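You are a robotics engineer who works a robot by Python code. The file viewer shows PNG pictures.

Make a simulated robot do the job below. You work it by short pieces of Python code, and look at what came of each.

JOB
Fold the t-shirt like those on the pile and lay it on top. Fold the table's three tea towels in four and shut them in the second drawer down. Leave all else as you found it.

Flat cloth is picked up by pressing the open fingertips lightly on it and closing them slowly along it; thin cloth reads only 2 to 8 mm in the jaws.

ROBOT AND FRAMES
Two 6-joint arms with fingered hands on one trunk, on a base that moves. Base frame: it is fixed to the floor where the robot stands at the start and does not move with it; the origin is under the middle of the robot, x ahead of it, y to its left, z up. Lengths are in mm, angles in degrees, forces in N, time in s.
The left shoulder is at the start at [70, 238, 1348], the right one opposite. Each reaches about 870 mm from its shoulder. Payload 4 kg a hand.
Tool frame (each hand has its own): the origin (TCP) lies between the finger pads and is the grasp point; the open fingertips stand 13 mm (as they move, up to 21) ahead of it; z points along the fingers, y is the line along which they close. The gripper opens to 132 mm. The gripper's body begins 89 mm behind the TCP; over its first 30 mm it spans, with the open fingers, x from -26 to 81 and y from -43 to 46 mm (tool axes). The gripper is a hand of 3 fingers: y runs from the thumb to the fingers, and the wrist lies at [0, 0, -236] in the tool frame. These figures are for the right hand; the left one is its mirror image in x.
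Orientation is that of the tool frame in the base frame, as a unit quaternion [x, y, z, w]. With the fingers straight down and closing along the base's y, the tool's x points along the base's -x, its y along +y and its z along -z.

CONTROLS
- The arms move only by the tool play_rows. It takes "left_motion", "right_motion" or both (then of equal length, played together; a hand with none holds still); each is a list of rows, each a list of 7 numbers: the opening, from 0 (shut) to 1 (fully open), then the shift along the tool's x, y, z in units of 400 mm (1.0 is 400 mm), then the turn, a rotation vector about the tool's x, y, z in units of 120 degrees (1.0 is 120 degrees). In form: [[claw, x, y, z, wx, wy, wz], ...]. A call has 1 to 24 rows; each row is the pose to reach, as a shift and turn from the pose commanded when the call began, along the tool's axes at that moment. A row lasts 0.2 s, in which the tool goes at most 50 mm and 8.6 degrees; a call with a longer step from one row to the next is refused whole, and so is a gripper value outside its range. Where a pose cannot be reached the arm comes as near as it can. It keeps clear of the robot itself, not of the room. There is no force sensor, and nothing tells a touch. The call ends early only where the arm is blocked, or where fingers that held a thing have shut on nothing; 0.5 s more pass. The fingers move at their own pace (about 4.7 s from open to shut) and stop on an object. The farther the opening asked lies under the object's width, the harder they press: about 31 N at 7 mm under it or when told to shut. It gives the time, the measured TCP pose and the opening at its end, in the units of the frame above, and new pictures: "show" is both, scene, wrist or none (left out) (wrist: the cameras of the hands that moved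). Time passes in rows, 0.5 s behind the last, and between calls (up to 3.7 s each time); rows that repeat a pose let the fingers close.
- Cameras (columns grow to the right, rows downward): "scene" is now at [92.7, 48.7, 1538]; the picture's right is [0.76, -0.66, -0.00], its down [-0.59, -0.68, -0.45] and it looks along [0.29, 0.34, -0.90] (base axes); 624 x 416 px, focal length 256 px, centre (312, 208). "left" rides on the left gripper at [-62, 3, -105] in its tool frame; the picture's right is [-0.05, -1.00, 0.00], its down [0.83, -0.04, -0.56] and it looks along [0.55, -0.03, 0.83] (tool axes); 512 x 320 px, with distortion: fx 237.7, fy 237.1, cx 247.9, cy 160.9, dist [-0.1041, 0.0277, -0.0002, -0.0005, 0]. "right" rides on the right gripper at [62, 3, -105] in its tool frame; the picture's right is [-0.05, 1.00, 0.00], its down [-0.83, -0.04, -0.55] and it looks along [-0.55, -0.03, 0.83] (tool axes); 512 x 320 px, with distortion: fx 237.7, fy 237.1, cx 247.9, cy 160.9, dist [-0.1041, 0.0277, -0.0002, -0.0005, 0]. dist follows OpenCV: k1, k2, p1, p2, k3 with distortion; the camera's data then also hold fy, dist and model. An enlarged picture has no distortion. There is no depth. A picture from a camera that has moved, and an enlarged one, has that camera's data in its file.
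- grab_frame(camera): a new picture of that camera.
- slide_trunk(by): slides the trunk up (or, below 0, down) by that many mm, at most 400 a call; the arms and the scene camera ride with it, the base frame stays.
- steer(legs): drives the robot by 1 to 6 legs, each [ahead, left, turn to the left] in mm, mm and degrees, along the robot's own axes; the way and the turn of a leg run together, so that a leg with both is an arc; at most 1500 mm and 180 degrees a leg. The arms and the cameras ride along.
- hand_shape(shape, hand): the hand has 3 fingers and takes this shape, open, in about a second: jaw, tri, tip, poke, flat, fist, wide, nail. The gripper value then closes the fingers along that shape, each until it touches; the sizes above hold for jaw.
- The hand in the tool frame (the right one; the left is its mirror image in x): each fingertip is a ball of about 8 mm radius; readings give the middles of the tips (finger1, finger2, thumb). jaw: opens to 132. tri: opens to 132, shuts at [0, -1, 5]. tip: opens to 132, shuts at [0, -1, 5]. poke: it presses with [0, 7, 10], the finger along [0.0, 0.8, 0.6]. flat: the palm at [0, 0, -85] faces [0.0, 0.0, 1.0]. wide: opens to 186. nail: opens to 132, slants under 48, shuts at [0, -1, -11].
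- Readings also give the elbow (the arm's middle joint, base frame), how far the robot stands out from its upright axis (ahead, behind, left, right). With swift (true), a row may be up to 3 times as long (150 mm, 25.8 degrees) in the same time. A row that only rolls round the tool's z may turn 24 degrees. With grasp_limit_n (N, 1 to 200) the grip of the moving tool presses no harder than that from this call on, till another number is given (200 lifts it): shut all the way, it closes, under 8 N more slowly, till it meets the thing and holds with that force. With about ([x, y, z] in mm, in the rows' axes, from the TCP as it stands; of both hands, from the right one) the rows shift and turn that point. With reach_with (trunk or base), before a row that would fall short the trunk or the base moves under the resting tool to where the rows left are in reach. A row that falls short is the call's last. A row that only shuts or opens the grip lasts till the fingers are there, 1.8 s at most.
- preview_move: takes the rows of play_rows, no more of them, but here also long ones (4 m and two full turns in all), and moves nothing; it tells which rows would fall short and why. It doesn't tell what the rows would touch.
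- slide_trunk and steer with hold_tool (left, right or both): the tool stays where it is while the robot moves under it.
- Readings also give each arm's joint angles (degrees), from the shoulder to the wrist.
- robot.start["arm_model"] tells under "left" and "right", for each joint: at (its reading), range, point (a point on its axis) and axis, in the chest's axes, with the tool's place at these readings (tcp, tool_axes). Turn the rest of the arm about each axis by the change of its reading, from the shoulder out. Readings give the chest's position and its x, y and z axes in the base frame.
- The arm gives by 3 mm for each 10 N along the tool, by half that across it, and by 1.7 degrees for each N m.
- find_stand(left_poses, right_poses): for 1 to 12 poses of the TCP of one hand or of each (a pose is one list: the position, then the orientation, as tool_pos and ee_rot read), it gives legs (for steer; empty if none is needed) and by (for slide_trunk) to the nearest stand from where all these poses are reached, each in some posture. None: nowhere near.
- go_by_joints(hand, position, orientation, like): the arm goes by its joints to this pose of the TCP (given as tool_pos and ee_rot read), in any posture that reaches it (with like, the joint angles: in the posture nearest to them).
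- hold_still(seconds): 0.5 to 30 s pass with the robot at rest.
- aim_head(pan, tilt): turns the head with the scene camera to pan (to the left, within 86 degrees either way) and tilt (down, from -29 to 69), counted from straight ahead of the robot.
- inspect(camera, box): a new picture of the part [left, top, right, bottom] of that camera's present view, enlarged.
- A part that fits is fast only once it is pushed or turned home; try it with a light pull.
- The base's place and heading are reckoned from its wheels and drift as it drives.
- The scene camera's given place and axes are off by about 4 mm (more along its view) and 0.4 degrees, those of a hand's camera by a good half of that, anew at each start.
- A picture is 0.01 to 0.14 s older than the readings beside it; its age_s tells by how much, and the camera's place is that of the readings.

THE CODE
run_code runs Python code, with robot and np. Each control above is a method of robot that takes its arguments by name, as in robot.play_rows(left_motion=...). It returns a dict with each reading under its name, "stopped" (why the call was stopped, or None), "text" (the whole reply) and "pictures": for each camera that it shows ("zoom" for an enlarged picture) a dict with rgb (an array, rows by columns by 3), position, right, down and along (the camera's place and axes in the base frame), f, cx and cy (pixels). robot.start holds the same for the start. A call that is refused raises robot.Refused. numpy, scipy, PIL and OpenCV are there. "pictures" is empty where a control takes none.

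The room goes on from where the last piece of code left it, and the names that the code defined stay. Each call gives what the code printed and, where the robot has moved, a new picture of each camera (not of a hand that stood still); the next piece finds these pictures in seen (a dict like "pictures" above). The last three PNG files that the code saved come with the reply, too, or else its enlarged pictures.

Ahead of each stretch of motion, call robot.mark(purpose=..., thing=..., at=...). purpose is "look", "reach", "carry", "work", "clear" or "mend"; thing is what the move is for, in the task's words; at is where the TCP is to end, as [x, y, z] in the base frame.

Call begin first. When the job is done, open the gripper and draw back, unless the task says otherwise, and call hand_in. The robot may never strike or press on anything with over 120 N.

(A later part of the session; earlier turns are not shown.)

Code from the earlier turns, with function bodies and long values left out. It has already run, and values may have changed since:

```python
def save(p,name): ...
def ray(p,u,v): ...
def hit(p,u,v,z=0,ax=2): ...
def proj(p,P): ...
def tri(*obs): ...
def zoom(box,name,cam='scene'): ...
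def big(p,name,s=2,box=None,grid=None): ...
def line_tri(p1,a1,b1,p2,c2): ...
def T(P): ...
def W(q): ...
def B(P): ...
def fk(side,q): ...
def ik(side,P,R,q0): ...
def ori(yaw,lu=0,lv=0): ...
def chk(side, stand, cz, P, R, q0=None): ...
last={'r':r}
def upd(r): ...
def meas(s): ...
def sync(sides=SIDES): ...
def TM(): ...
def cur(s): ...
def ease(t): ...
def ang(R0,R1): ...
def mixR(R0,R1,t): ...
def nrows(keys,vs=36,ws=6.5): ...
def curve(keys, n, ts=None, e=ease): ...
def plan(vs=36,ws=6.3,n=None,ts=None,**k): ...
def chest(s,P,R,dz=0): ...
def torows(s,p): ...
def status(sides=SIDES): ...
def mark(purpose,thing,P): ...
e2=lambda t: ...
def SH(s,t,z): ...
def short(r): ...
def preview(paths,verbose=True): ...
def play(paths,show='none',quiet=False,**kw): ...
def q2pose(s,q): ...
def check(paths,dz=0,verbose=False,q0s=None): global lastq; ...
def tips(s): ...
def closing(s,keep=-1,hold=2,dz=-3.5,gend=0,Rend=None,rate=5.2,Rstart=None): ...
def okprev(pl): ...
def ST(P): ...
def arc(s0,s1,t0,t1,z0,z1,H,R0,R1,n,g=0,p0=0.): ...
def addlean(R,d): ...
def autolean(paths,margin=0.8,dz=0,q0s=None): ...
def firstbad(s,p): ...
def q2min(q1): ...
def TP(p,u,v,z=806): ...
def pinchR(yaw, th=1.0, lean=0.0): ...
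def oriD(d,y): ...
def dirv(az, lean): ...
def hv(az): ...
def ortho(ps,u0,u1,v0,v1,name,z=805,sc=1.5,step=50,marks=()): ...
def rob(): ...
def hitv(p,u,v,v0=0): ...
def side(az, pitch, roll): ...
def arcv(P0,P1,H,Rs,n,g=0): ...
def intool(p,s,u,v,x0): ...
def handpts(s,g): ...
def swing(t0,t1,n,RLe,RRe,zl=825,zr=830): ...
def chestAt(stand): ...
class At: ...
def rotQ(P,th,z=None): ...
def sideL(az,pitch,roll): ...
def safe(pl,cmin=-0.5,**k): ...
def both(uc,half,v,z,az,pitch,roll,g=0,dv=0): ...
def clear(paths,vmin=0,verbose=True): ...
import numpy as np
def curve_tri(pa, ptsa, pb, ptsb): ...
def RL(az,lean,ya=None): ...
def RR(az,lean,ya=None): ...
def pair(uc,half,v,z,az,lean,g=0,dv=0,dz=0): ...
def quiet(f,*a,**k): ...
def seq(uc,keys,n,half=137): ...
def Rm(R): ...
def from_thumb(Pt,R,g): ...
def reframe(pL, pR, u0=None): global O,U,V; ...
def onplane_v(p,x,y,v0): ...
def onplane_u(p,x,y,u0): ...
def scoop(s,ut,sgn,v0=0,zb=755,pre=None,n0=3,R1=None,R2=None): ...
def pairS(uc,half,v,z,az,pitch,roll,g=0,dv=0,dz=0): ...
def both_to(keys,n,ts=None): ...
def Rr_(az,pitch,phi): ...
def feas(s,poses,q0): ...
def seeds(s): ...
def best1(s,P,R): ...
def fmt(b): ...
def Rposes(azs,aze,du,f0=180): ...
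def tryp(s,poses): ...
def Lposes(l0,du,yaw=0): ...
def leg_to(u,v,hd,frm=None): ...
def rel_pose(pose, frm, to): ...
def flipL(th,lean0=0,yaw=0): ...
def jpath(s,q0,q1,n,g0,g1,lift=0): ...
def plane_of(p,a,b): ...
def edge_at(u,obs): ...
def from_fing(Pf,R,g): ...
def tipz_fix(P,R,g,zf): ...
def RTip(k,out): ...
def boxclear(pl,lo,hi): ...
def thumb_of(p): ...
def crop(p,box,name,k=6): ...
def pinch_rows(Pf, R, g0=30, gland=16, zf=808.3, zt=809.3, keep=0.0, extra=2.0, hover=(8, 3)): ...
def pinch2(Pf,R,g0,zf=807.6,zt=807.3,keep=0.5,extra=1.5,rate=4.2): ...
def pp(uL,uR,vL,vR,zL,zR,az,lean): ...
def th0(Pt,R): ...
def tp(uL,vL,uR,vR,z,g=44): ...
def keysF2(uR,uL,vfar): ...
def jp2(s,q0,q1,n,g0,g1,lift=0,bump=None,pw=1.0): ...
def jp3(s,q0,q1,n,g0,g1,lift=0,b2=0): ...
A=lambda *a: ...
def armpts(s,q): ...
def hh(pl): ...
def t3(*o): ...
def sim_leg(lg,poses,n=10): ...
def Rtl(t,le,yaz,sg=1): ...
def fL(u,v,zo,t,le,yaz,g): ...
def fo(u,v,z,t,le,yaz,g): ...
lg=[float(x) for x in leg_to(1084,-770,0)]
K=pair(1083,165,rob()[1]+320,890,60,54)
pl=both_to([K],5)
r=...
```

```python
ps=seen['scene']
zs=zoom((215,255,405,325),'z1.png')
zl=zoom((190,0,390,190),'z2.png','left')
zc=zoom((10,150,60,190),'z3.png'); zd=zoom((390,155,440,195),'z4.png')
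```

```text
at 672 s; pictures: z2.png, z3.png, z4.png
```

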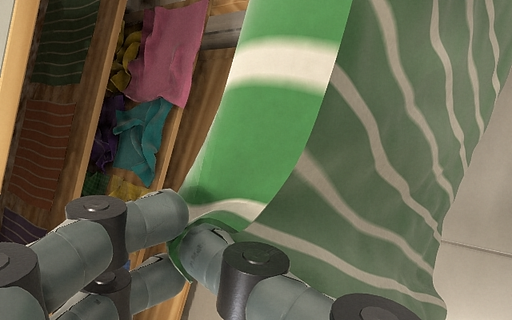

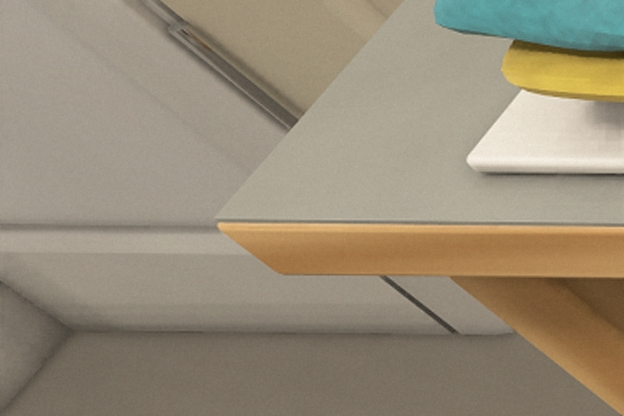

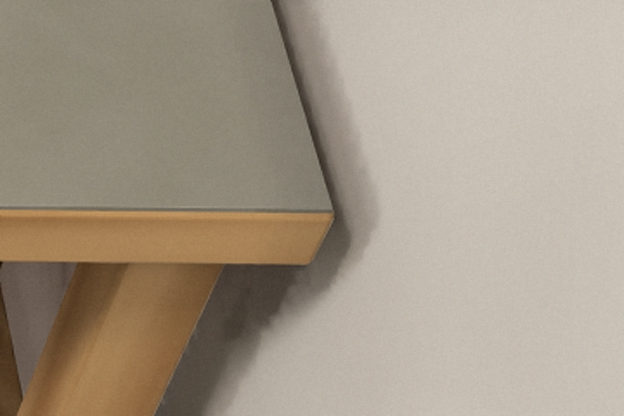

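```python
pa,pb=TP(zc,217,221,802),TP(zd,332,210,802); print(pa,pb)
print('red crease',TP(ps,256,177,812),TP(ps,263,129,812))
```

```text
[  3.2  14.  802. ] [1469.7    3.3  802. ]
red crease [875.6 -18.2 812. ] [869.6 253.7 812. ]
at 672 s; pictures: none, as the robot has not moved
```

```python
u0,v0,h0=rob()
K=pair(u0,167,v0+430,950,62,48)
pl=both_to([K],6)
if safe(pl):
    mark('work','green tea towel, lay it flat on the table',(1260,460,880))
    r=play(pl,quiet=True)
    lg=[float(x) for x in leg_to(1094,-255,0)]; print(lg)
    r=upd(robot.steer(legs=[lg])); sync(); print(r['stopped'],rob()); status()
```

```text
left n 6 err 0.0@5 body 13.1@5 step 26 1.5 min [-47.   4. 136.  24. -70.  -2.] max [-22.  11. 138.  35. -41.   4.]
right n 6 err 0.0@5 body 17.4@5 step 26 1.5 min [-48.   8. 136.  25. -69.  -2.] max [-22.  11. 138.  35. -40.   7.]
clear {'left': (347.9, 5, 0), 'right': (54.1, 0, 'shelf/wall', 13)}
[510.7992478532856, -6.168331627234324, -0.05068255871816518]
None (np.float64(1090.8540394448908), np.float64(-256.6222654160268), np.float64(-0.14931744128185187))
left at [930.8 178.6 948.3] off [0. 0. 0.] ang 0.0 gap 3.6 tips [[-12.3, 7.8, 4.4], [12.1, 7.2, 3.6], [0.6, -5.6, 2.7]] q [-21.9, 3.2, 0.0, 136.4, 23.2, -70.5, 3.2]
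right at [1264.4  175.4  948.7] off [0. 0. 0.] ang 0.0 gap 0.0 tips [[12.4, 5.4, 4.5], [-11.9, 5.0, 3.5], [-0.3, -4.2, 1.8]] q [-22.5, 8.8, 0.0, 136.7, 25.5, -68.5, 7.5]
t 677.5 chest z 1311.9
at 678 s; pictures: scene, right, left
```

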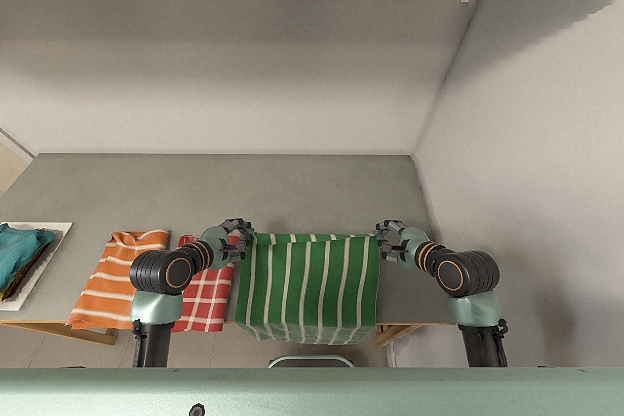

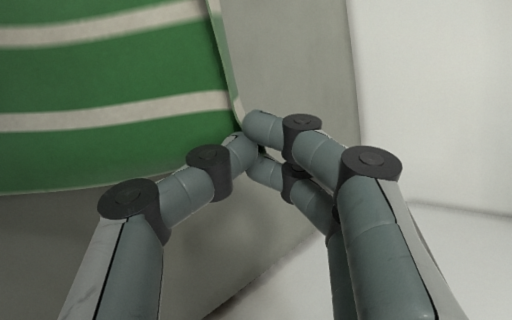

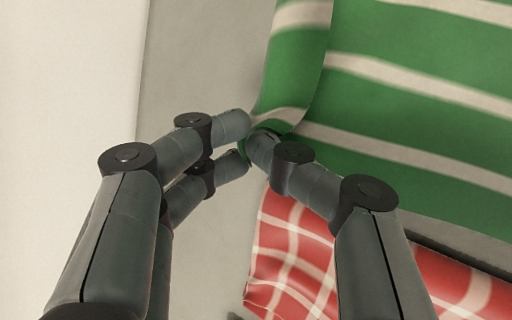

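```python
K=pair(1094,167,400,945,62,48)
pl=both_to([K],9)
if safe(pl):
    r=play(pl,show='wrist')
    zs=zoom((215,150,415,360),'z1.png')
```

```text
left n 9 err 0.0@3 body 11.3@8 step 31 0.1 min [-18.   2.  94.  23. -73.   0.] max [ 18.   3. 134.  24. -68.   4.]
right n 9 err 0.0@4 body 11.6@8 step 31 0.1 min [-19.   2.  93.  24. -72.  -0.] max [ 18.   7. 134.  25. -68.   7.]
clear {'left': (126.7, 8, 2), 'right': (51.5, 0, 'shelf/wall', 13)}
left at [927.  398.8 945.5] off [ 0.  -1.2  0.5] ang 0.1 gap 3.6 tips [[-12.3, 7.8, 4.4], [12.1, 7.2, 3.6], [0.6, -5.6, 2.7]] q [17.1, 1.7, 0.0, 94.9, 23.4, -68.9, 0.5]
right at [1260.8  398.9  945.2] off [-0.2 -1.1  0.2] ang 0.4 gap 0.0 tips [[12.4, 5.4, 4.5], [-11.9, 5.0, 3.5], [0.5, -2.9, 3.0]] q [17.6, 2.6, 0.0, 94.2, 24.9, -68.9, 0.0]
t 683.9 chest z 1311.9
at 684 s; pictures: scene, right, left, z1.png
```

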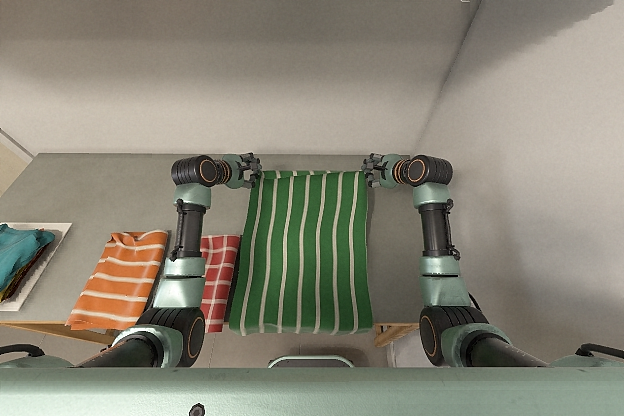

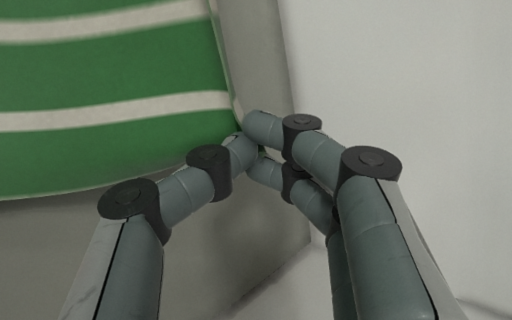

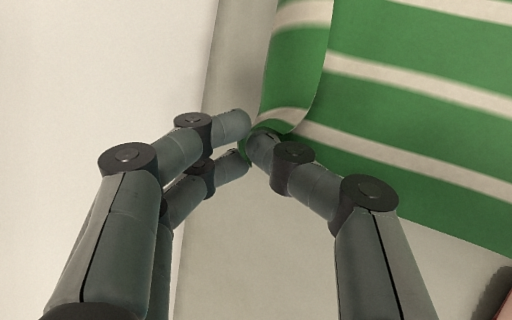

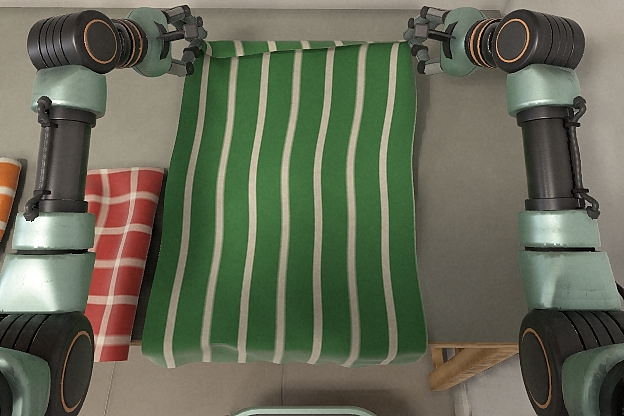

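```python
za=zoom((220,305,290,345),'z1.png'); zb=zoom((325,305,395,345),'z2.png')
p=seen['scene']; print('cam',T(p['position']))
```

```text
cam [1090.5 -129.6 1512.3]
at 684 s; pictures: z1.png, z2.png
```

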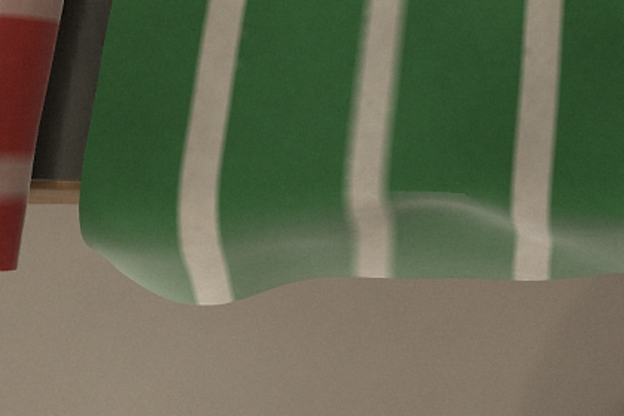

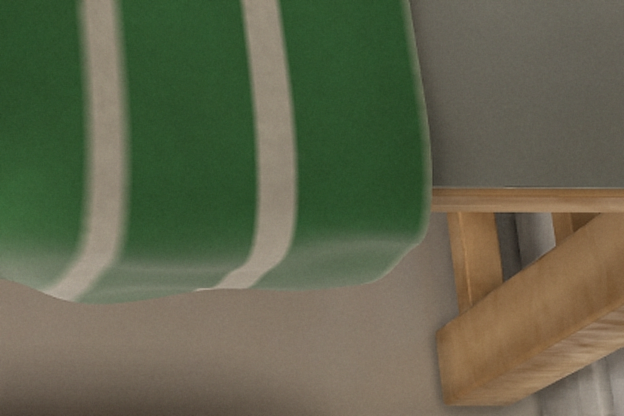

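```python
K=pair(1094,167,448,943,62,48,dv=9)
pl=both_to([K],5)
if safe(pl):
    r=play(pl)
    zs=zoom((215,130,415,360),'z1.png'); za=zoom((220,305,290,345),'z2.png'); zb=zoom((325,305,395,345),'z3.png')
```

```text
left n 5 err 0.0@2 body 11.2@1 step 10 0.0 min [ 18.   2.  84.  24. -68.  -1.] max [ 24.   2.  93.  24. -65.   0.]
right n 5 err 0.0@2 body 11.5@0 step 14 0.0 min [ 19.   2.  78.  24. -68.  -3.] max [ 28.   2.  92.  25. -64.  -0.]
clear {'left': (124.7, 4, 2), 'right': (53.7, 4, 'shelf/wall', 13)}
left at [927.  437.7 943.6] off [-0.  -1.3  0.6] ang 0.1 gap 3.6 tips [[-12.3, 7.8, 4.4], [12.1, 7.2, 3.6], [0.6, -5.6, 2.7]] q [23.8, 1.5, 0.0, 84.9, 23.9, -65.9, -1.1]
right at [1261.   455.8  943.9] off [ 0.  -1.2  0.9] ang 0.3 gap 0.0 tips [[12.4, 5.4, 4.5], [-11.9, 5.0, 3.5], [0.5, -2.9, 3.0]] q [27.6, 2.0, 0.0, 79.0, 25.5, -64.4, -2.8]
t 685.9 chest z 1311.9
at 686 s; pictures: scene, right, left, z1.png, z2.png, z3.png
```

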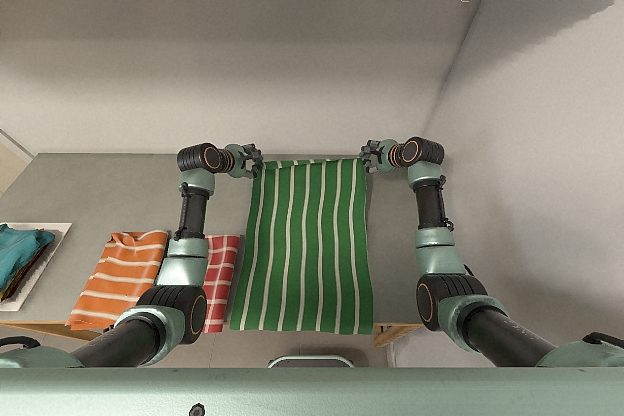

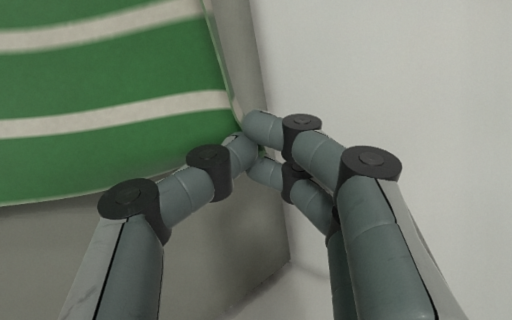

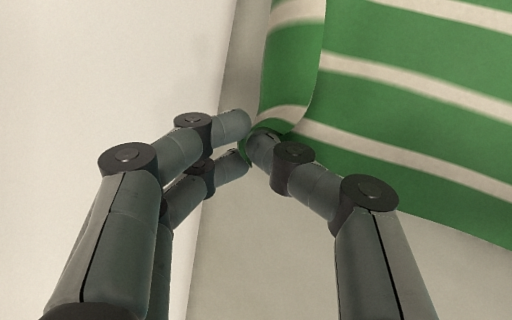

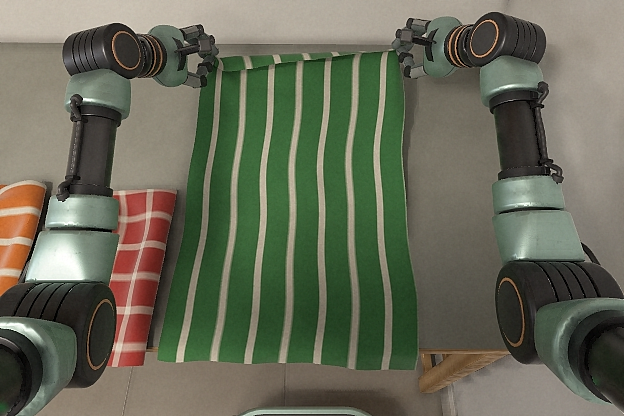

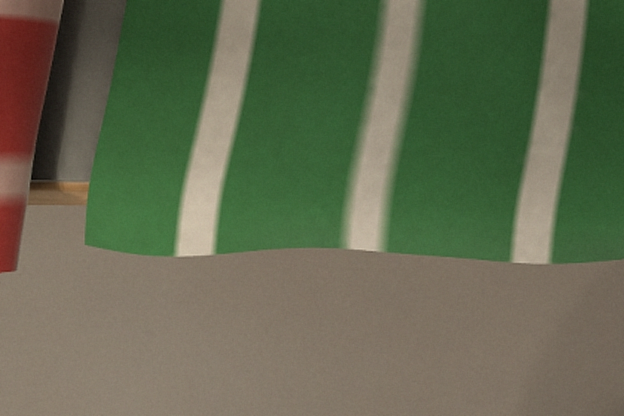

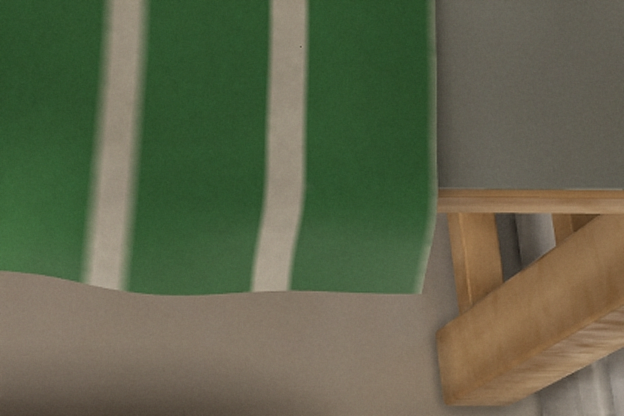

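```python
print('corners',TP(za,85,244,803),TP(zb,421,294,788),'edge',TP(za,60,181,802),TP(zb,520,188,802),'sides at edge',TP(za,91,181,804),TP(zb,438,186,804))
print('sides mid',TP(zs,183,225,806),TP(zs,408,215,806))
keys=[pp(927,1261,372,390,1000,1010,62,48),pp(927,1261,268,272,1028,1045,60,50),pp(926,1261,165,150,968,978,58,53),pp(925,1261,75,42,882,880,55,56),pp(925,1261,42,5,848,846,52,58)]
pl=both_to(keys,21)
print(safe(pl))
fin=pp(925,1261,12,-28,826,818,50,60)
print(safe(both_to(keys+[fin],24)))
```

```text
corners [881.5 -10.6 803. ] [1245.2  -22.2  788. ] edge [871.    6.3 802. ] [1274.6    3.4  802. ] sides at edge [880.5   5.9 804. ] [1250.5    3.6  804. ]
sides mid [887.5 192.9 806. ] [1260.7  210.   806. ]
left n 21 err 0.0@1 body 11.4@2 step 31 1.6 min [-51.   2.  88.  23. -84. -24.] max [ 23.  19. 139.  67. -28.  16.]
right n 21 err 0.0@0 body 12.3@4 step 35 1.5 min [-58.   2.  83.  23. -87. -34.] max [ 27.  23. 142.  76. -24.  19.]
clear {'left': (30.6, 20, 2), 'right': (12.8, 20, 'shelf/wall', 13)}
True
left n 24 err 0.0@23 body 11.5@2 step 29 1.8 min [-54.   2.  88.  23. -84. -43.] max [ 23.  19. 139.  87. -27.  16.]
right n 24 err 0.0@23 body 12.1@4 step 33 1.8 min [-59.   2.  82.  23. -87. -57.] max [ 27.  23. 142.  99. -24.  19.]
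clear {'left': (9.0, 23, 2), 'right': (4.6, 23, 'shelf/wall', 13)}
True
at 686 s; pictures: scene
```

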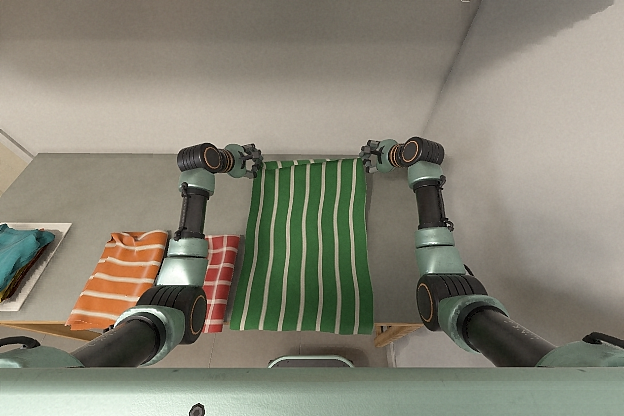

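```python
def elbows(s,path,q0=None):
    q=np.array(last['r'][s+'_joint angles']) if q0 is None else np.array(q0); out=[]
    r=last['r'];Ax=np.array(r['chest axes']);c=np.array(r['chest position'])
    for P,R,g in path:
        q,e=ik(s,*chest(s,P,R),q)[:2]; pts=fk(s,q)[2]
        out.append([T(c+Ax.T@pts[i]) for i in (1,3,5)])
    return np.array(out)
print(T(last['r']['right_elbow']) if 'right_elbow' in last['r'] else [k for k in last['r'] if 'elbow' in k], elbows('right',[cur('right')]))
for az,le in ((52,58),(60,56),(66,54)):
    keys=[pp(926,1260,372,390,1000,1010,62,48),pp(924,1258,268,272,1028,1045,62,50),pp(922,1255,165,150,968,978,62,52),pp(920,1252,75,42,882,880,(62+az)/2,(52+le)/2),pp(918,1250,42,5,848,846,az,le)]
    fin=pp(917,1248,12,-28,826,818,az,le)
    pl=both_to(keys+[fin],24); print(az,le,check(pl),clear(pl,verbose=False)); e=elbows('right',pl['right']); print(np.round(e[:,1,0].max()),np.round(e[-1]))
```

```text
[1340.4  -11.8 1042. ] [[[1329.  -184.7 1312. ]
  [1339.3   -9.4 1042.1]
  [1343.4  301.9 1101.2]]]
left n 24 err 0.0@5 body 11.5@2 step 29 2.9 min [-55.   2.  88.  23. -84. -39.] max [ 23.  20. 141.  81. -25.  14.]
right n 24 err 0.0@13 body 11.9@4 step 33 2.9 min [-60.   2.  82.  23. -87. -52.] max [ 27.  16. 144.  87. -26.  14.]
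52 58 True {'left': (8.6, 23, 2), 'right': (12.2, 23, 1)}
1415.0 [[1329. -185. 1312.]
 [1400. -441. 1130.]
 [1371. -186.  943.]]
left n 24 err 0.0@5 body 11.5@2 step 29 1.2 min [-57.   2.  88.  23. -84. -37.] max [ 23.  13. 141.  67. -22.  14.]
right n 24 err 0.0@13 body 11.9@4 step 33 1.2 min [-62.   2.  82.  23. -87. -55.] max [ 27.   9. 144.  78. -23.  14.]
60 56 True {'left': (8.0, 23, 2), 'right': (13.6, 23, 1)}
1380.0 [[1329. -185. 1312.]
 [1358. -453. 1137.]
 [1346. -198.  950.]]
left n 24 err 0.0@5 body 11.5@2 step 29 0.8 min [-58.   2.  88.  23. -84. -34.] max [ 23.  12. 141.  54. -22.  14.]
right n 24 err 0.0@14 body 8.0@23 step 33 0.9 min [-64.  -1.  82.  23. -87. -55.] max [ 27.   9. 144.  68. -21.  14.]
66 54 True {'left': (7.5, 23, 2), 'right': (14.7, 23, 1)}
1377.0 [[1329. -185. 1312.]
 [1322. -459. 1143.]
 [1326. -203.  957.]]
at 686 s; pictures: none, as the robot has not moved
```

```python
az,le=62,56
keys=[pp(926,1260,372,390,1000,1010,62,48),pp(924,1258,268,272,1028,1045,62,50),pp(922,1255,165,150,968,978,62,52),pp(920,1252,75,42,882,880,62,54),pp(919,1250,40,4,848,846,az,le)]
pl=both_to(keys,21)
print(boxclear({'left':pl['left']+[pp(917,1248,12,-28,826,818,az,le)[0]]},(660,-25,795),(872,260,835)))
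if safe(pl):
    mark('work','green tea towel, first fold',(1248,-28,820))
    r=play(pl,show='wrist')
    zs=zoom((205,215,415,365),'z1.png')
    ortho(zs,850,1300,-70,300,'o1.png',z=806,sc=2.2,step=20)
```

```text
{'left': 12.4}
left n 21 err 0.0@1 body 11.5@2 step 31 0.9 min [-54.   2.  88.  23. -84. -23.] max [ 23.  12. 141.  52. -25.  14.]
right n 21 err 0.0@13 body 12.0@4 step 35 0.9 min [-60.   2.  83.  23. -87. -37.] max [ 27.   9. 144.  60. -24.  14.]
clear {'left': (29.8, 20, 2), 'right': (27.8, 20, 2)}
left at [919.   38.  848.4] off [-0.  -2.   0.4] ang 0.2 gap 0.4 tips [[-12.2, 8.4, 5.5], [12.2, 6.9, 4.9], [0.0, -6.2, 2.7]] q [-54.4, 9.7, 0.0, 127.2, 51.5, -25.4, -22.9]
right at [1251.     0.9  847.1] off [ 1.  -3.1  1.1] ang 0.2 gap 0.0 tips [[12.4, 5.4, 4.5], [-11.9, 5.0, 3.5], [-0.1, -4.1, 2.0]] q [-60.6, 5.4, 0.0, 127.9, 59.4, -24.2, -36.0]
t 691.6 chest z 1311.9
at 692 s; pictures: scene, right, left, z1.png, o1.png
```

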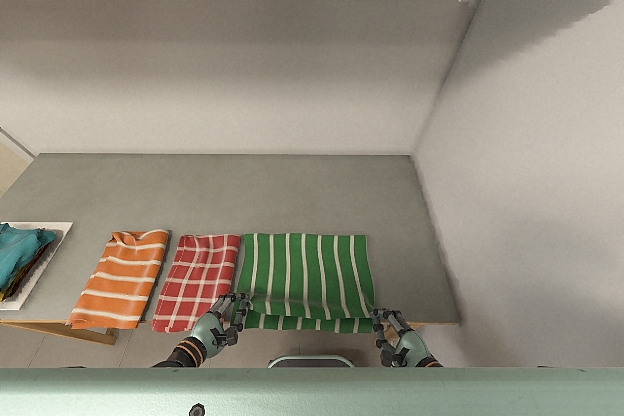

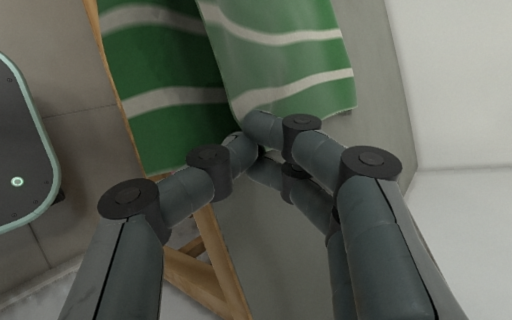

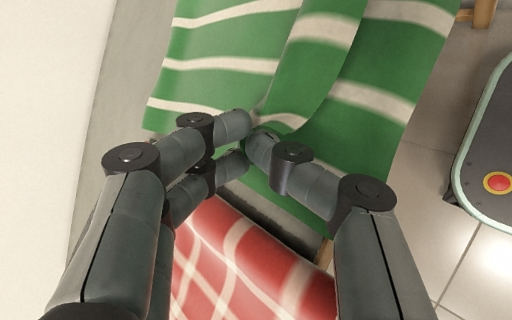

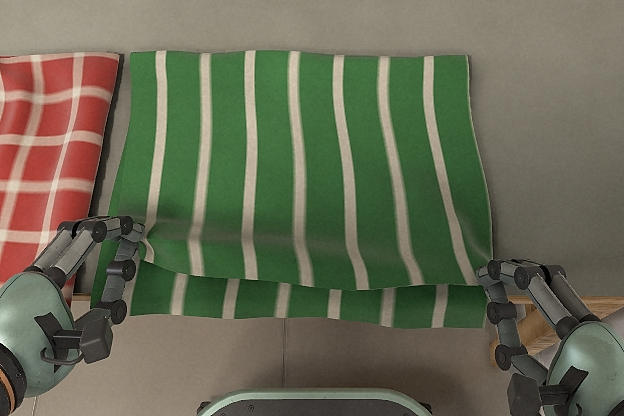

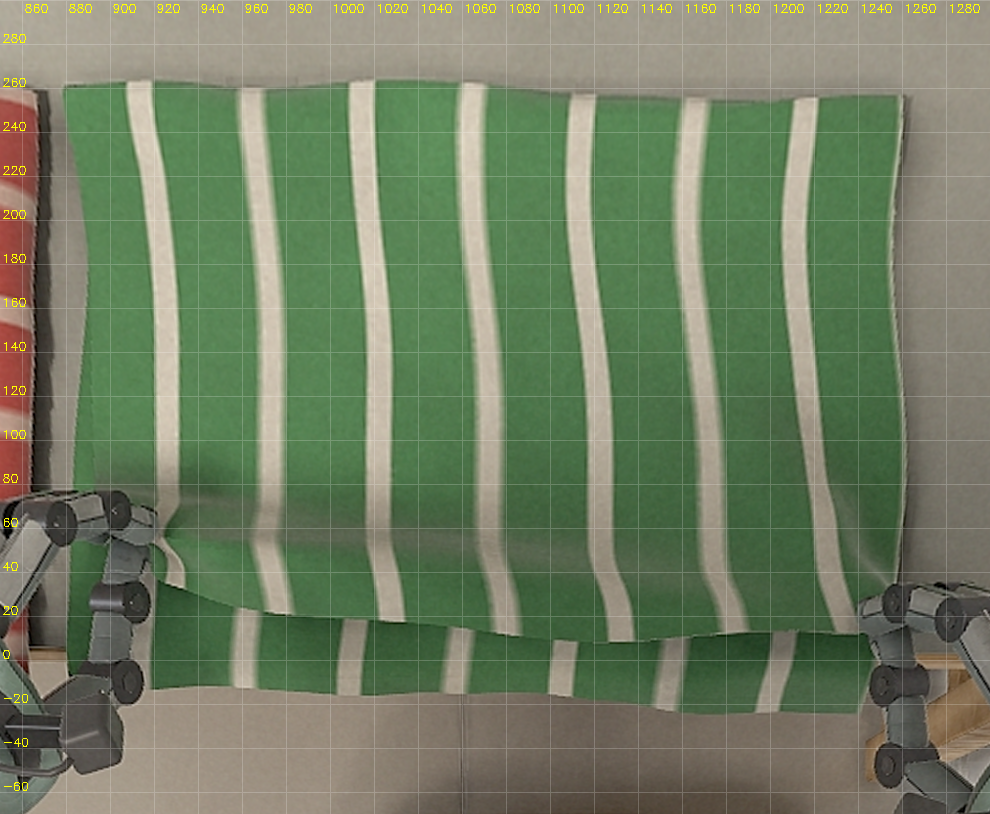

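```python
fin=pp(897,1229,14,-28,827,819,64,57)
pl=both_to([pp(903,1235,24,-14,840,836,63,57),fin],5)
print(boxclear(pl,(660,-25,795),(868,260,833)))
if safe(pl):
    r=play(pl,show='wrist')
    zs=zoom((205,215,415,365),'z1.png')
    ortho(zs,850,1300,-70,300,'o1.png',z=806,sc=2.2,step=20)
```

```text
{'left': 4.9, 'right': 342.7}
left n 5 err 0.0@0 body 20.4@0 step 10 0.5 min [-57.  11. 122.  53. -24. -38.] max [-55.  14. 127.  69. -17. -23.]
right n 5 err 0.0@4 body 5.1@4 step 11 0.6 min [-63.  -4. 121.  61. -25. -63.] max [-60.   3. 127.  77. -24. -40.]
clear {'left': (8.7, 4, 2), 'right': (15.0, 4, 1)}
left at [896.8  12.2 827.4] off [-0.2 -1.8  0.4] ang 0.2 gap 0.4 tips [[-12.2, 8.4, 5.5], [12.2, 6.9, 4.9], [0.0, -6.2, 2.7]] q [-58.0, 14.0, 0.0, 122.3, 70.2, -16.7, -39.7]
right at [1229.3  -29.   819.5] off [ 0.3 -1.   0.5] ang 0.2 gap 0.0 tips [[12.4, 5.4, 4.5], [-11.9, 5.0, 3.5], [-0.1, -4.1, 2.0]] q [-63.0, -3.8, 0.0, 121.1, 77.8, -23.9, -64.4]
t 693.7 chest z 1311.9
at 694 s; pictures: scene, right, left, z1.png, o1.png
```

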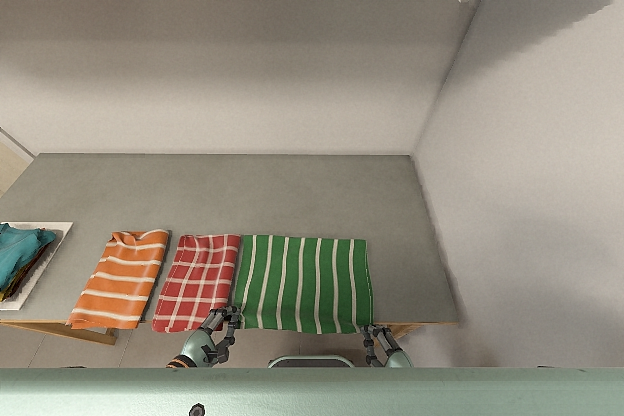

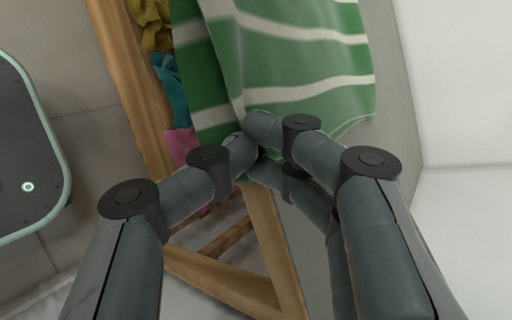

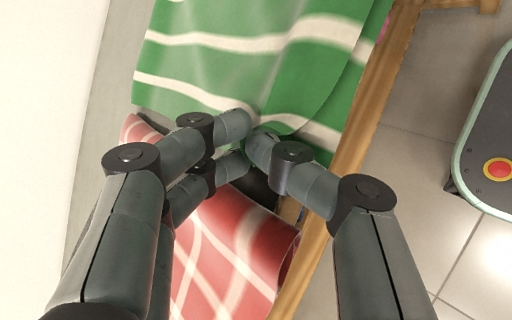

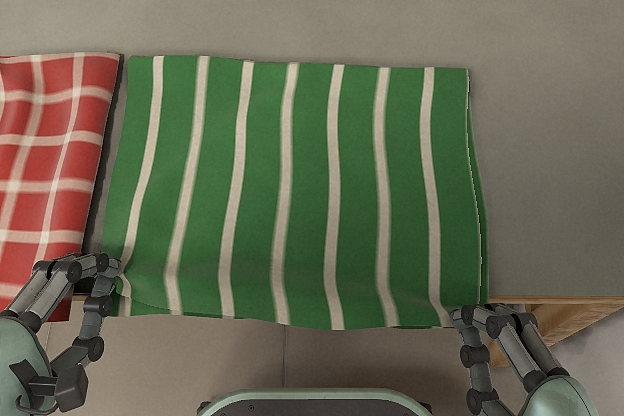

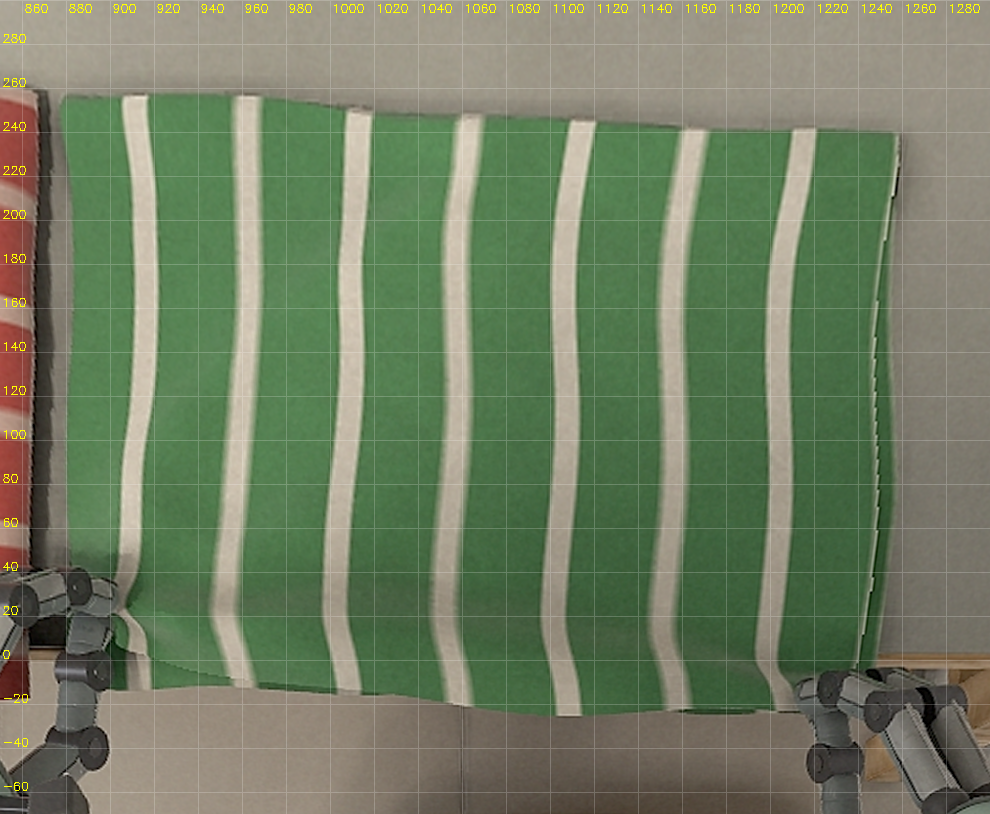

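```python
pl={}
for s,du in (('left',-2),('right',14)):
    c=cur(s); t=thumb_of(c); dz=0 if s=='left' else -3
    rows=[from_thumb(t+A(1,0,0),c[1],5),from_thumb(t+A(2,-1,0),c[1],10),from_thumb(t+A(2,-3,dz/2),c[1],15),from_thumb(t+A(2,-8,dz),c[1],20)]
    rows+=curve([rows[-1],from_thumb(t+A(2+du/2,-30 if s=='left' else -22,dz),c[1],28),from_thumb(t+A(2+du,-52 if s=='left' else -32,22),c[1],40)],5,e=lambda x:x)
    pl[s]=rows
print(boxclear(pl,(660,-25,795),(868,260,833)))
if safe(pl):
    mark('clear','green tea towel',pl['right'][-1][0])
    r=play(pl,show='wrist')
    zs=zoom((205,215,415,365),'z1.png')
    ortho(zs,850,1300,-70,300,'o1.png',z=806,sc=2.2,step=20)
```

```text
{'left': 7.8, 'right': 345.0}
left n 9 err 10.6@8 body 23.1@0 step 13 0.0 min [-66.  14. 122.  66. -17. -46.] max [-57.  19. 129.  78. -12. -35.]
right n 9 err 17.6@8 body 5.6@0 step 12 0.0 min [-66.  -3. 121.  76. -24. -66.] max [-63.   6. 126.  83. -21. -56.]
clear {'left': (8.7, 0, 2), 'right': (15.4, 0, 1)}
at 694 s; pictures: none, as the robot has not moved
```

```python
pl={}
for s,du,f in (('left',-4,RL),('right',30,RR)):
    c=cur(s); t=thumb_of(c); dz=0 if s=='left' else -3
    rows=[from_thumb(t+A(1,0,0),c[1],5),from_thumb(t+A(2,-1,0),c[1],10),from_thumb(t+A(2,-3,dz/2),f(63,55),15),from_thumb(t+A(2,-8,dz),f(62,53),20)]
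    rows+=curve([rows[-1],from_thumb(t+A(2+du/2,-32 if s=='left' else -18,dz),f(58,46),28),from_thumb(t+A(2+du,-50 if s=='left' else -24,22),f(56,42),40)],5,e=lambda x:x)
    pl[s]=rows
print(boxclear(pl,(660,-25,795),(868,260,833)), elbows('right',pl['right'])[:,1,0].max())
if safe(pl):
    mark('clear','green tea towel',pl['right'][-1][0])
    r=play(pl,show='wrist')
    zs=zoom((205,215,415,365),'z1.png')
    ortho(zs,850,1300,-70,300,'o1.png',z=806,sc=2.2,step=20)
```

```text
{'left': 8.3, 'right': 345.0} 1387.87326517661
left n 9 err 0.0@6 body 23.1@0 step 18 2.6 min [-62.  14. 122.  29. -34. -37.] max [-57.  26. 138.  68. -17.   6.]
right n 9 err 0.0@2 body 5.6@0 step 19 2.7 min [-63.  -3. 121.  33. -38. -62.] max [-62.  11. 137.  76. -24. -12.]
clear {'left': (8.7, 0, 2), 'right': (15.4, 0, 1)}
left at [895.7 -18.7 860.5] off [ 0.3 -1.3  0.5] ang 0.2 gap 38.8 tips [[-11.8, 28.6, 5.0], [11.2, 28.3, 4.7], [0.5, -29.0, 4.1]] q [-62.8, 25.8, 0.0, 138.4, 28.9, -33.6, 5.9]
right at [1261.4  -34.5  853. ] off [ 0.8 -1.1  1. ] ang 0.2 gap 38.8 tips [[11.4, 28.0, 4.9], [-11.4, 27.9, 4.7], [-0.2, -29.1, 4.3]] q [-63.8, 11.8, 0.0, 137.8, 33.2, -37.8, -11.2]
t 696.1 chest z 1311.9
at 696 s; pictures: scene, right, left, z1.png, o1.png
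```

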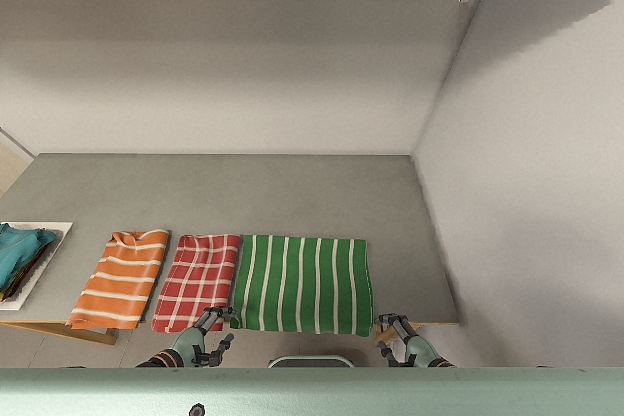

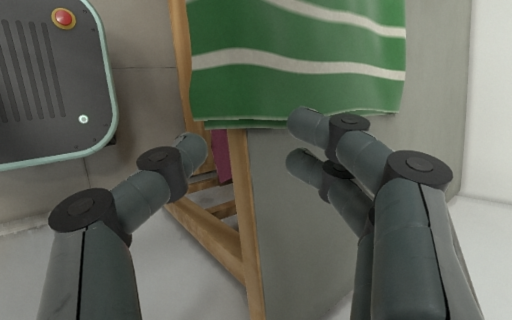

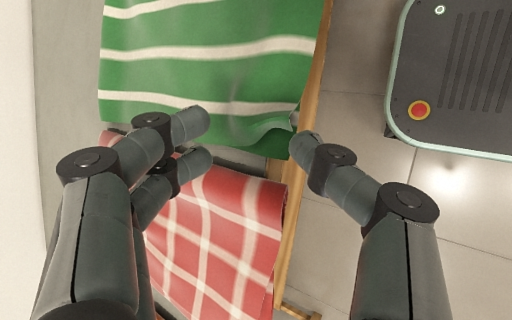

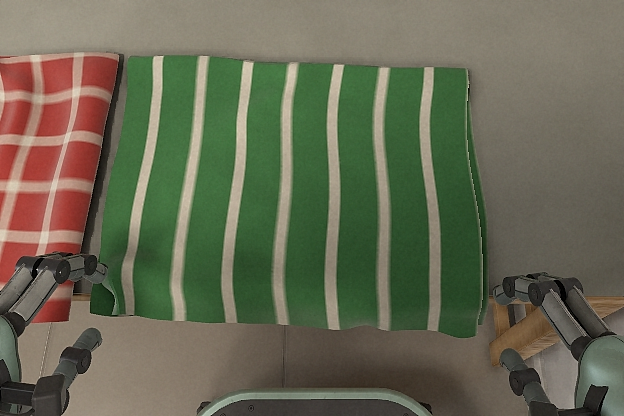

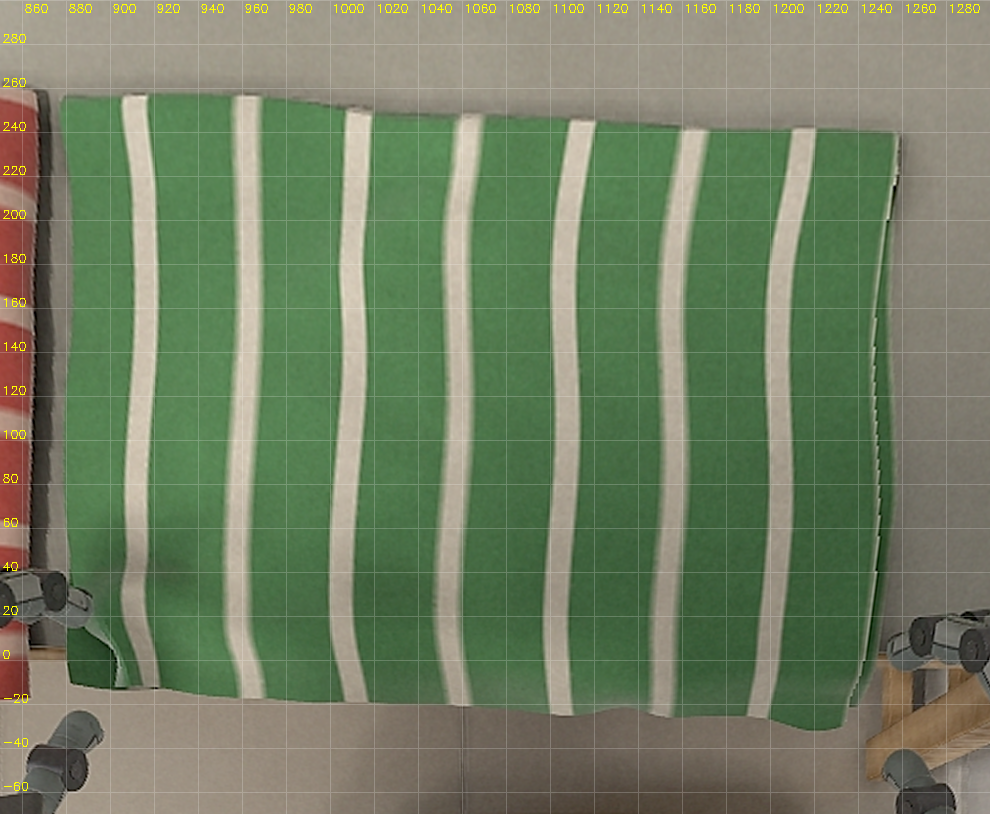

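```python
zl=zoom((215,80,335,170),'z2.png','left')
zq=zoom((220,300,265,335),'z1.png')
```

```text
at 696 s; pictures: z2.png, z1.png
```

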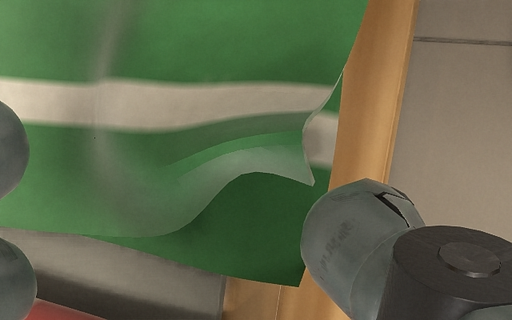

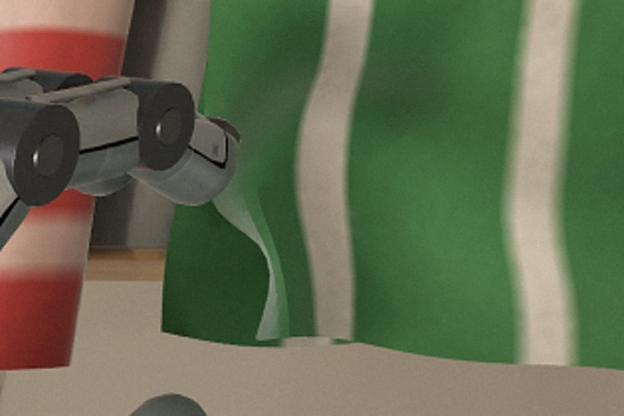

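```python
pr_=seen['right']
print('right cam: near corner top',TP(pr_,192,121,798),'bottom',TP(pr_,205,129,790),'edge',TP(pr_,247,135,802),TP(pr_,262,300,802),'side',TP(pr_,290,127,804),'far',TP(pr_,399,112,812))
kR,kL,kR2,kL2=keysF2(1260,885,236)
for st_ in [(818,-204,-55),(818,-208,-56),(825,-204,-56)]:
    with At(st_+(1312,)):
        a=feas('right',kR,[-21,16,0,97,91,-52,87])[0]; b=tryp('left',kL)
    with At((st_[0]-185,)+st_[1:]+(1312,)):
        c=feas('right',kR2,[-21,16,0,97,91,-52,0])[0]; d=tryp('left',kL2)
    print(st_,np.round([a,b,c,d],1))
cL=cur('left');cR=cur('right')
pl=both_to([((cL[0]+A(0,25,50),cL[1],44),(cR[0]+A(-4,12,25),cR[1],44))],4)
print(safe(pl))
lg=[float(x) for x in leg_to(820,-203,-57)]; print(lg)
sm=sim_leg(lg,[pl['left'][-1],pl['right'][-1]])
pp_={'left':[a for a,b in sm],'right':[b for a,b in sm]}
print(clear(pp_),boxclear(pp_,(440,-35,795),(1260,270,840)))
```

```text
right cam: near corner top [1244.3  -41.   798. ] bottom [1251.4  -28.9  790. ] edge [1259.9   -0.4  802. ] [1410.9   -4.2  802. ] side [1259.2   43.2  804. ] far [1262.   235.1  812. ]
(818, -204, -55) [11.8  3.   2.9  9.1]
(818, -208, -56) [ 9.6  4.7  1.3 11.3]
(825, -204, -56) [ 9.4  3.9  1.  11.5]
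left n 4 err 10.4@3 body 37.3@0 step 17 0.0 min [-62.  28. 140.  22. -36.  10.] max [-61.  41. 144.  27. -34.  28.]
right n 4 err 0.0@2 body 19.3@3 step 8 0.0 min [-63.  10. 138.  30. -43. -11.] max [-62.  11. 142.  32. -39.  -8.]
clear {'left': (51.1, 0, 2), 'right': (48.9, 0, 'shelf/wall', 13)}
False
[-86.03771667546637, 274.5973427726146, -56.85068255871815]
clear {'left': (79.5, 9, 2), 'right': (70.9, 0, 'shelf/wall', 13)}
{'left': (79.5, 9, 2), 'right': (70.9, 0, 'shelf/wall', 13)} {'left': 41.5, 'right': 29.2}
at 696 s; pictures: none, as the robot has not moved
```

```python
L=curve([cL,(cL[0]+A(5,95,42),RL(56,38),44)],4)
lg=[float(x) for x in leg_to(820,-203,-57)]
sm=sim_leg(lg,[L[-1],cR],20)
pp_={'left':[a for a,b in sm],'right':[b for a,b in sm]}
bc=boxclear(pp_,(440,-42,790),(1262,270,835)); print(bc)
if safe({'left':L}) and min(bc.values())>3:
    mark('reach','green tea towel, right edge',(1228,-15,805))
    r=play({'left':L},quiet=True)
    r=upd(robot.steer(legs=[lg])); sync(); print(r['stopped'],rob()); status()
```

```text
{'left': 39.5, 'right': 16.8}
left n 4 err 0.0@1 body 31.0@3 step 31 1.3 min [-58.  22. 139.  28. -64.   9.] max [-38.  26. 141.  29. -39.  11.]
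clear {'left': (43.0, 0, 2)}
None (np.float64(814.4721891376398), np.float64(-203.31257754655638), np.float64(-55.64931744128182))
left at [984.3 142.  903.2] off [0. 0. 0.] ang 0.0 gap 42.0 tips [[-12.5, 29.1, 6.7], [12.4, 30.3, 4.4], [-0.1, -30.6, 4.3]] q [-38.8, 21.6, 0.0, 141.6, 28.3, -63.9, 10.9]
right at [1096.2 -217.9  852.6] off [0. 0. 0.] ang 0.0 gap 39.2 tips [[11.4, 28.0, 4.9], [-11.4, 27.9, 4.7], [-0.2, -29.1, 4.3]] q [-63.8, 11.7, 0.0, 137.7, 33.3, -37.7, -11.4]
t 700.4 chest z 1311.9
at 700 s; pictures: scene, right, left
```

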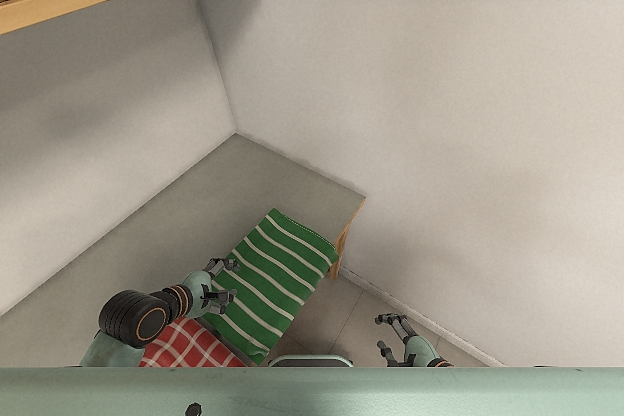

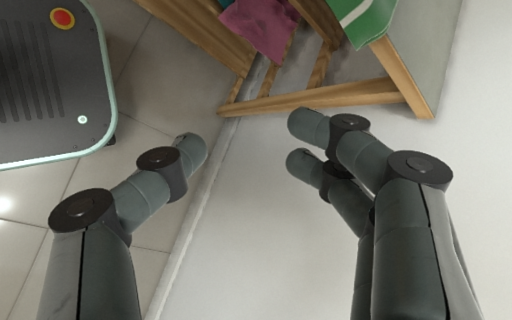

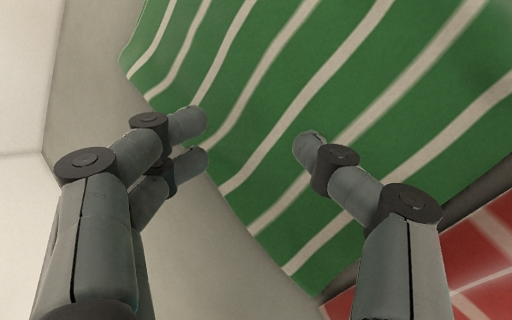

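```python
ps=seen['scene'];pl_=seen['left'];pr_=seen['right']
zs=zoom((255,180,385,290),'z1.png'); zr=zoom((325,0,450,125),'z3.png','right')
print('table corner',TP(ps,365,196,802),TP(pr_,433,117,802),'edge',TP(pr_,386,35,802),'near corner',TP(pr_,356,50,795),'far',TP(pl_,119,63,815),TP(ps,275,208,815))
```

```text
table corner [1474.4   20.6  802. ] [1468.2    8.8  802. ] edge [1256.6    9.4  802. ] near corner [1219.  -42.  795.] far [1245.   236.9  815. ] [1251.7  242.   815. ]
at 700 s; pictures: z1.png, z3.png
```

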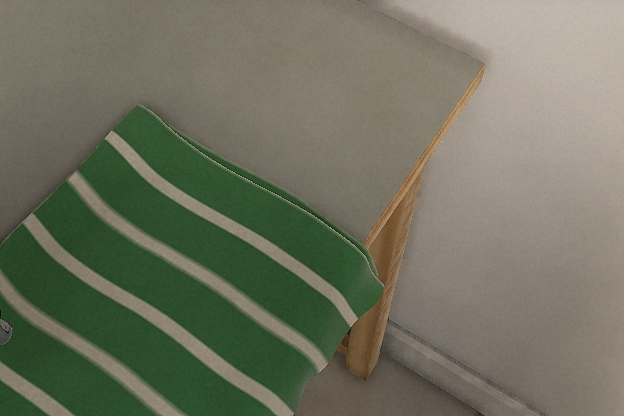

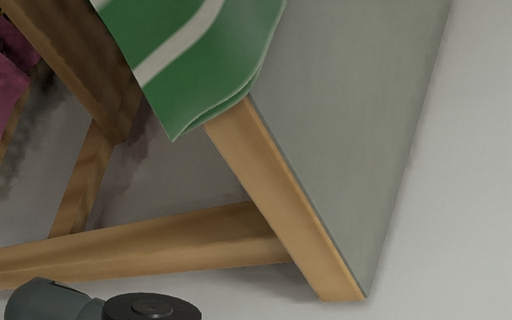

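```python
print(t3((zr,173,141),(zs,384,286)),onplane_u(zr,173,141,1246),TP(zr,247,93,802))
RgR=Rr_(92,20,180); RgL=flipL(0,9)
pR_pre=(A(1226,-72,790),RgR,44); pL_pre=(A(1232,213,868),RgL,40)
qRc=np.array(last['r']['right_joint angles']);qLc=np.array(last['r']['left_joint angles'])
qR0=feas('right',[pR_pre],[-21,16,0,97,91,-52,87]);print(qR0[0]);qR0=qR0[1][0]; b=best1('left',*pL_pre[:2]);print(b[0]);qL0=b[1]
n=18
pl={'left':jp3('left',qLc,qL0,n,42,40,lift=45,b2=2),'right':jp3('right',qRc,qR0,n,40,44,lift=20)}
print(safe(pl),boxclear(pl,(440,-35,770),(1260,270,830)),hh(pl))
print([np.round(p[0]) for p in pl['left'][::3]],[np.round(p[0]) for p in pl['right'][::3]], elbows('right',pl['right'])[:,:,0].max())
```

```text
(array([1243. ,  -15.9,  775. ]), array([1.7, 1.7])) [1246.   -15.1  774. ] [1254.6   11.2  802. ]
20.636920510298655
3.704995795843132
left n 18 err 0.0@4 body 3.7@17 step 22 3.9 min [ -35.  -11.   62.   -1. -103.  -27.] max [ 37.  21. 139.  27. -67.  10.]
right n 18 err 0.0@2 body 20.6@17 step 14 8.5 min [-62.  11.  88.  36. -55.  -7.] max [-17.  13. 136.  90. -39.  80.]
clear {'left': (19.4, 10, 2), 'right': (51.8, 17, 2)}
True {'left': -8.0, 'right': 14.8} 248.9
[array([990., 159., 895.]), array([1013.,  212.,  870.]), array([1047.,  252.,  853.]), array([1093.,  272.,  842.]), array([1148.,  266.,  840.]), array([1202.,  239.,  853.])] [array([1097., -214.,  846.]), array([1105., -196.,  825.]), array([1120., -172.,  807.]), array([1143., -144.,  794.]), array([1172., -115.,  787.]), array([1205.,  -87.,  787.])] 1233.767967033531
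at 700 s; pictures: scene
```

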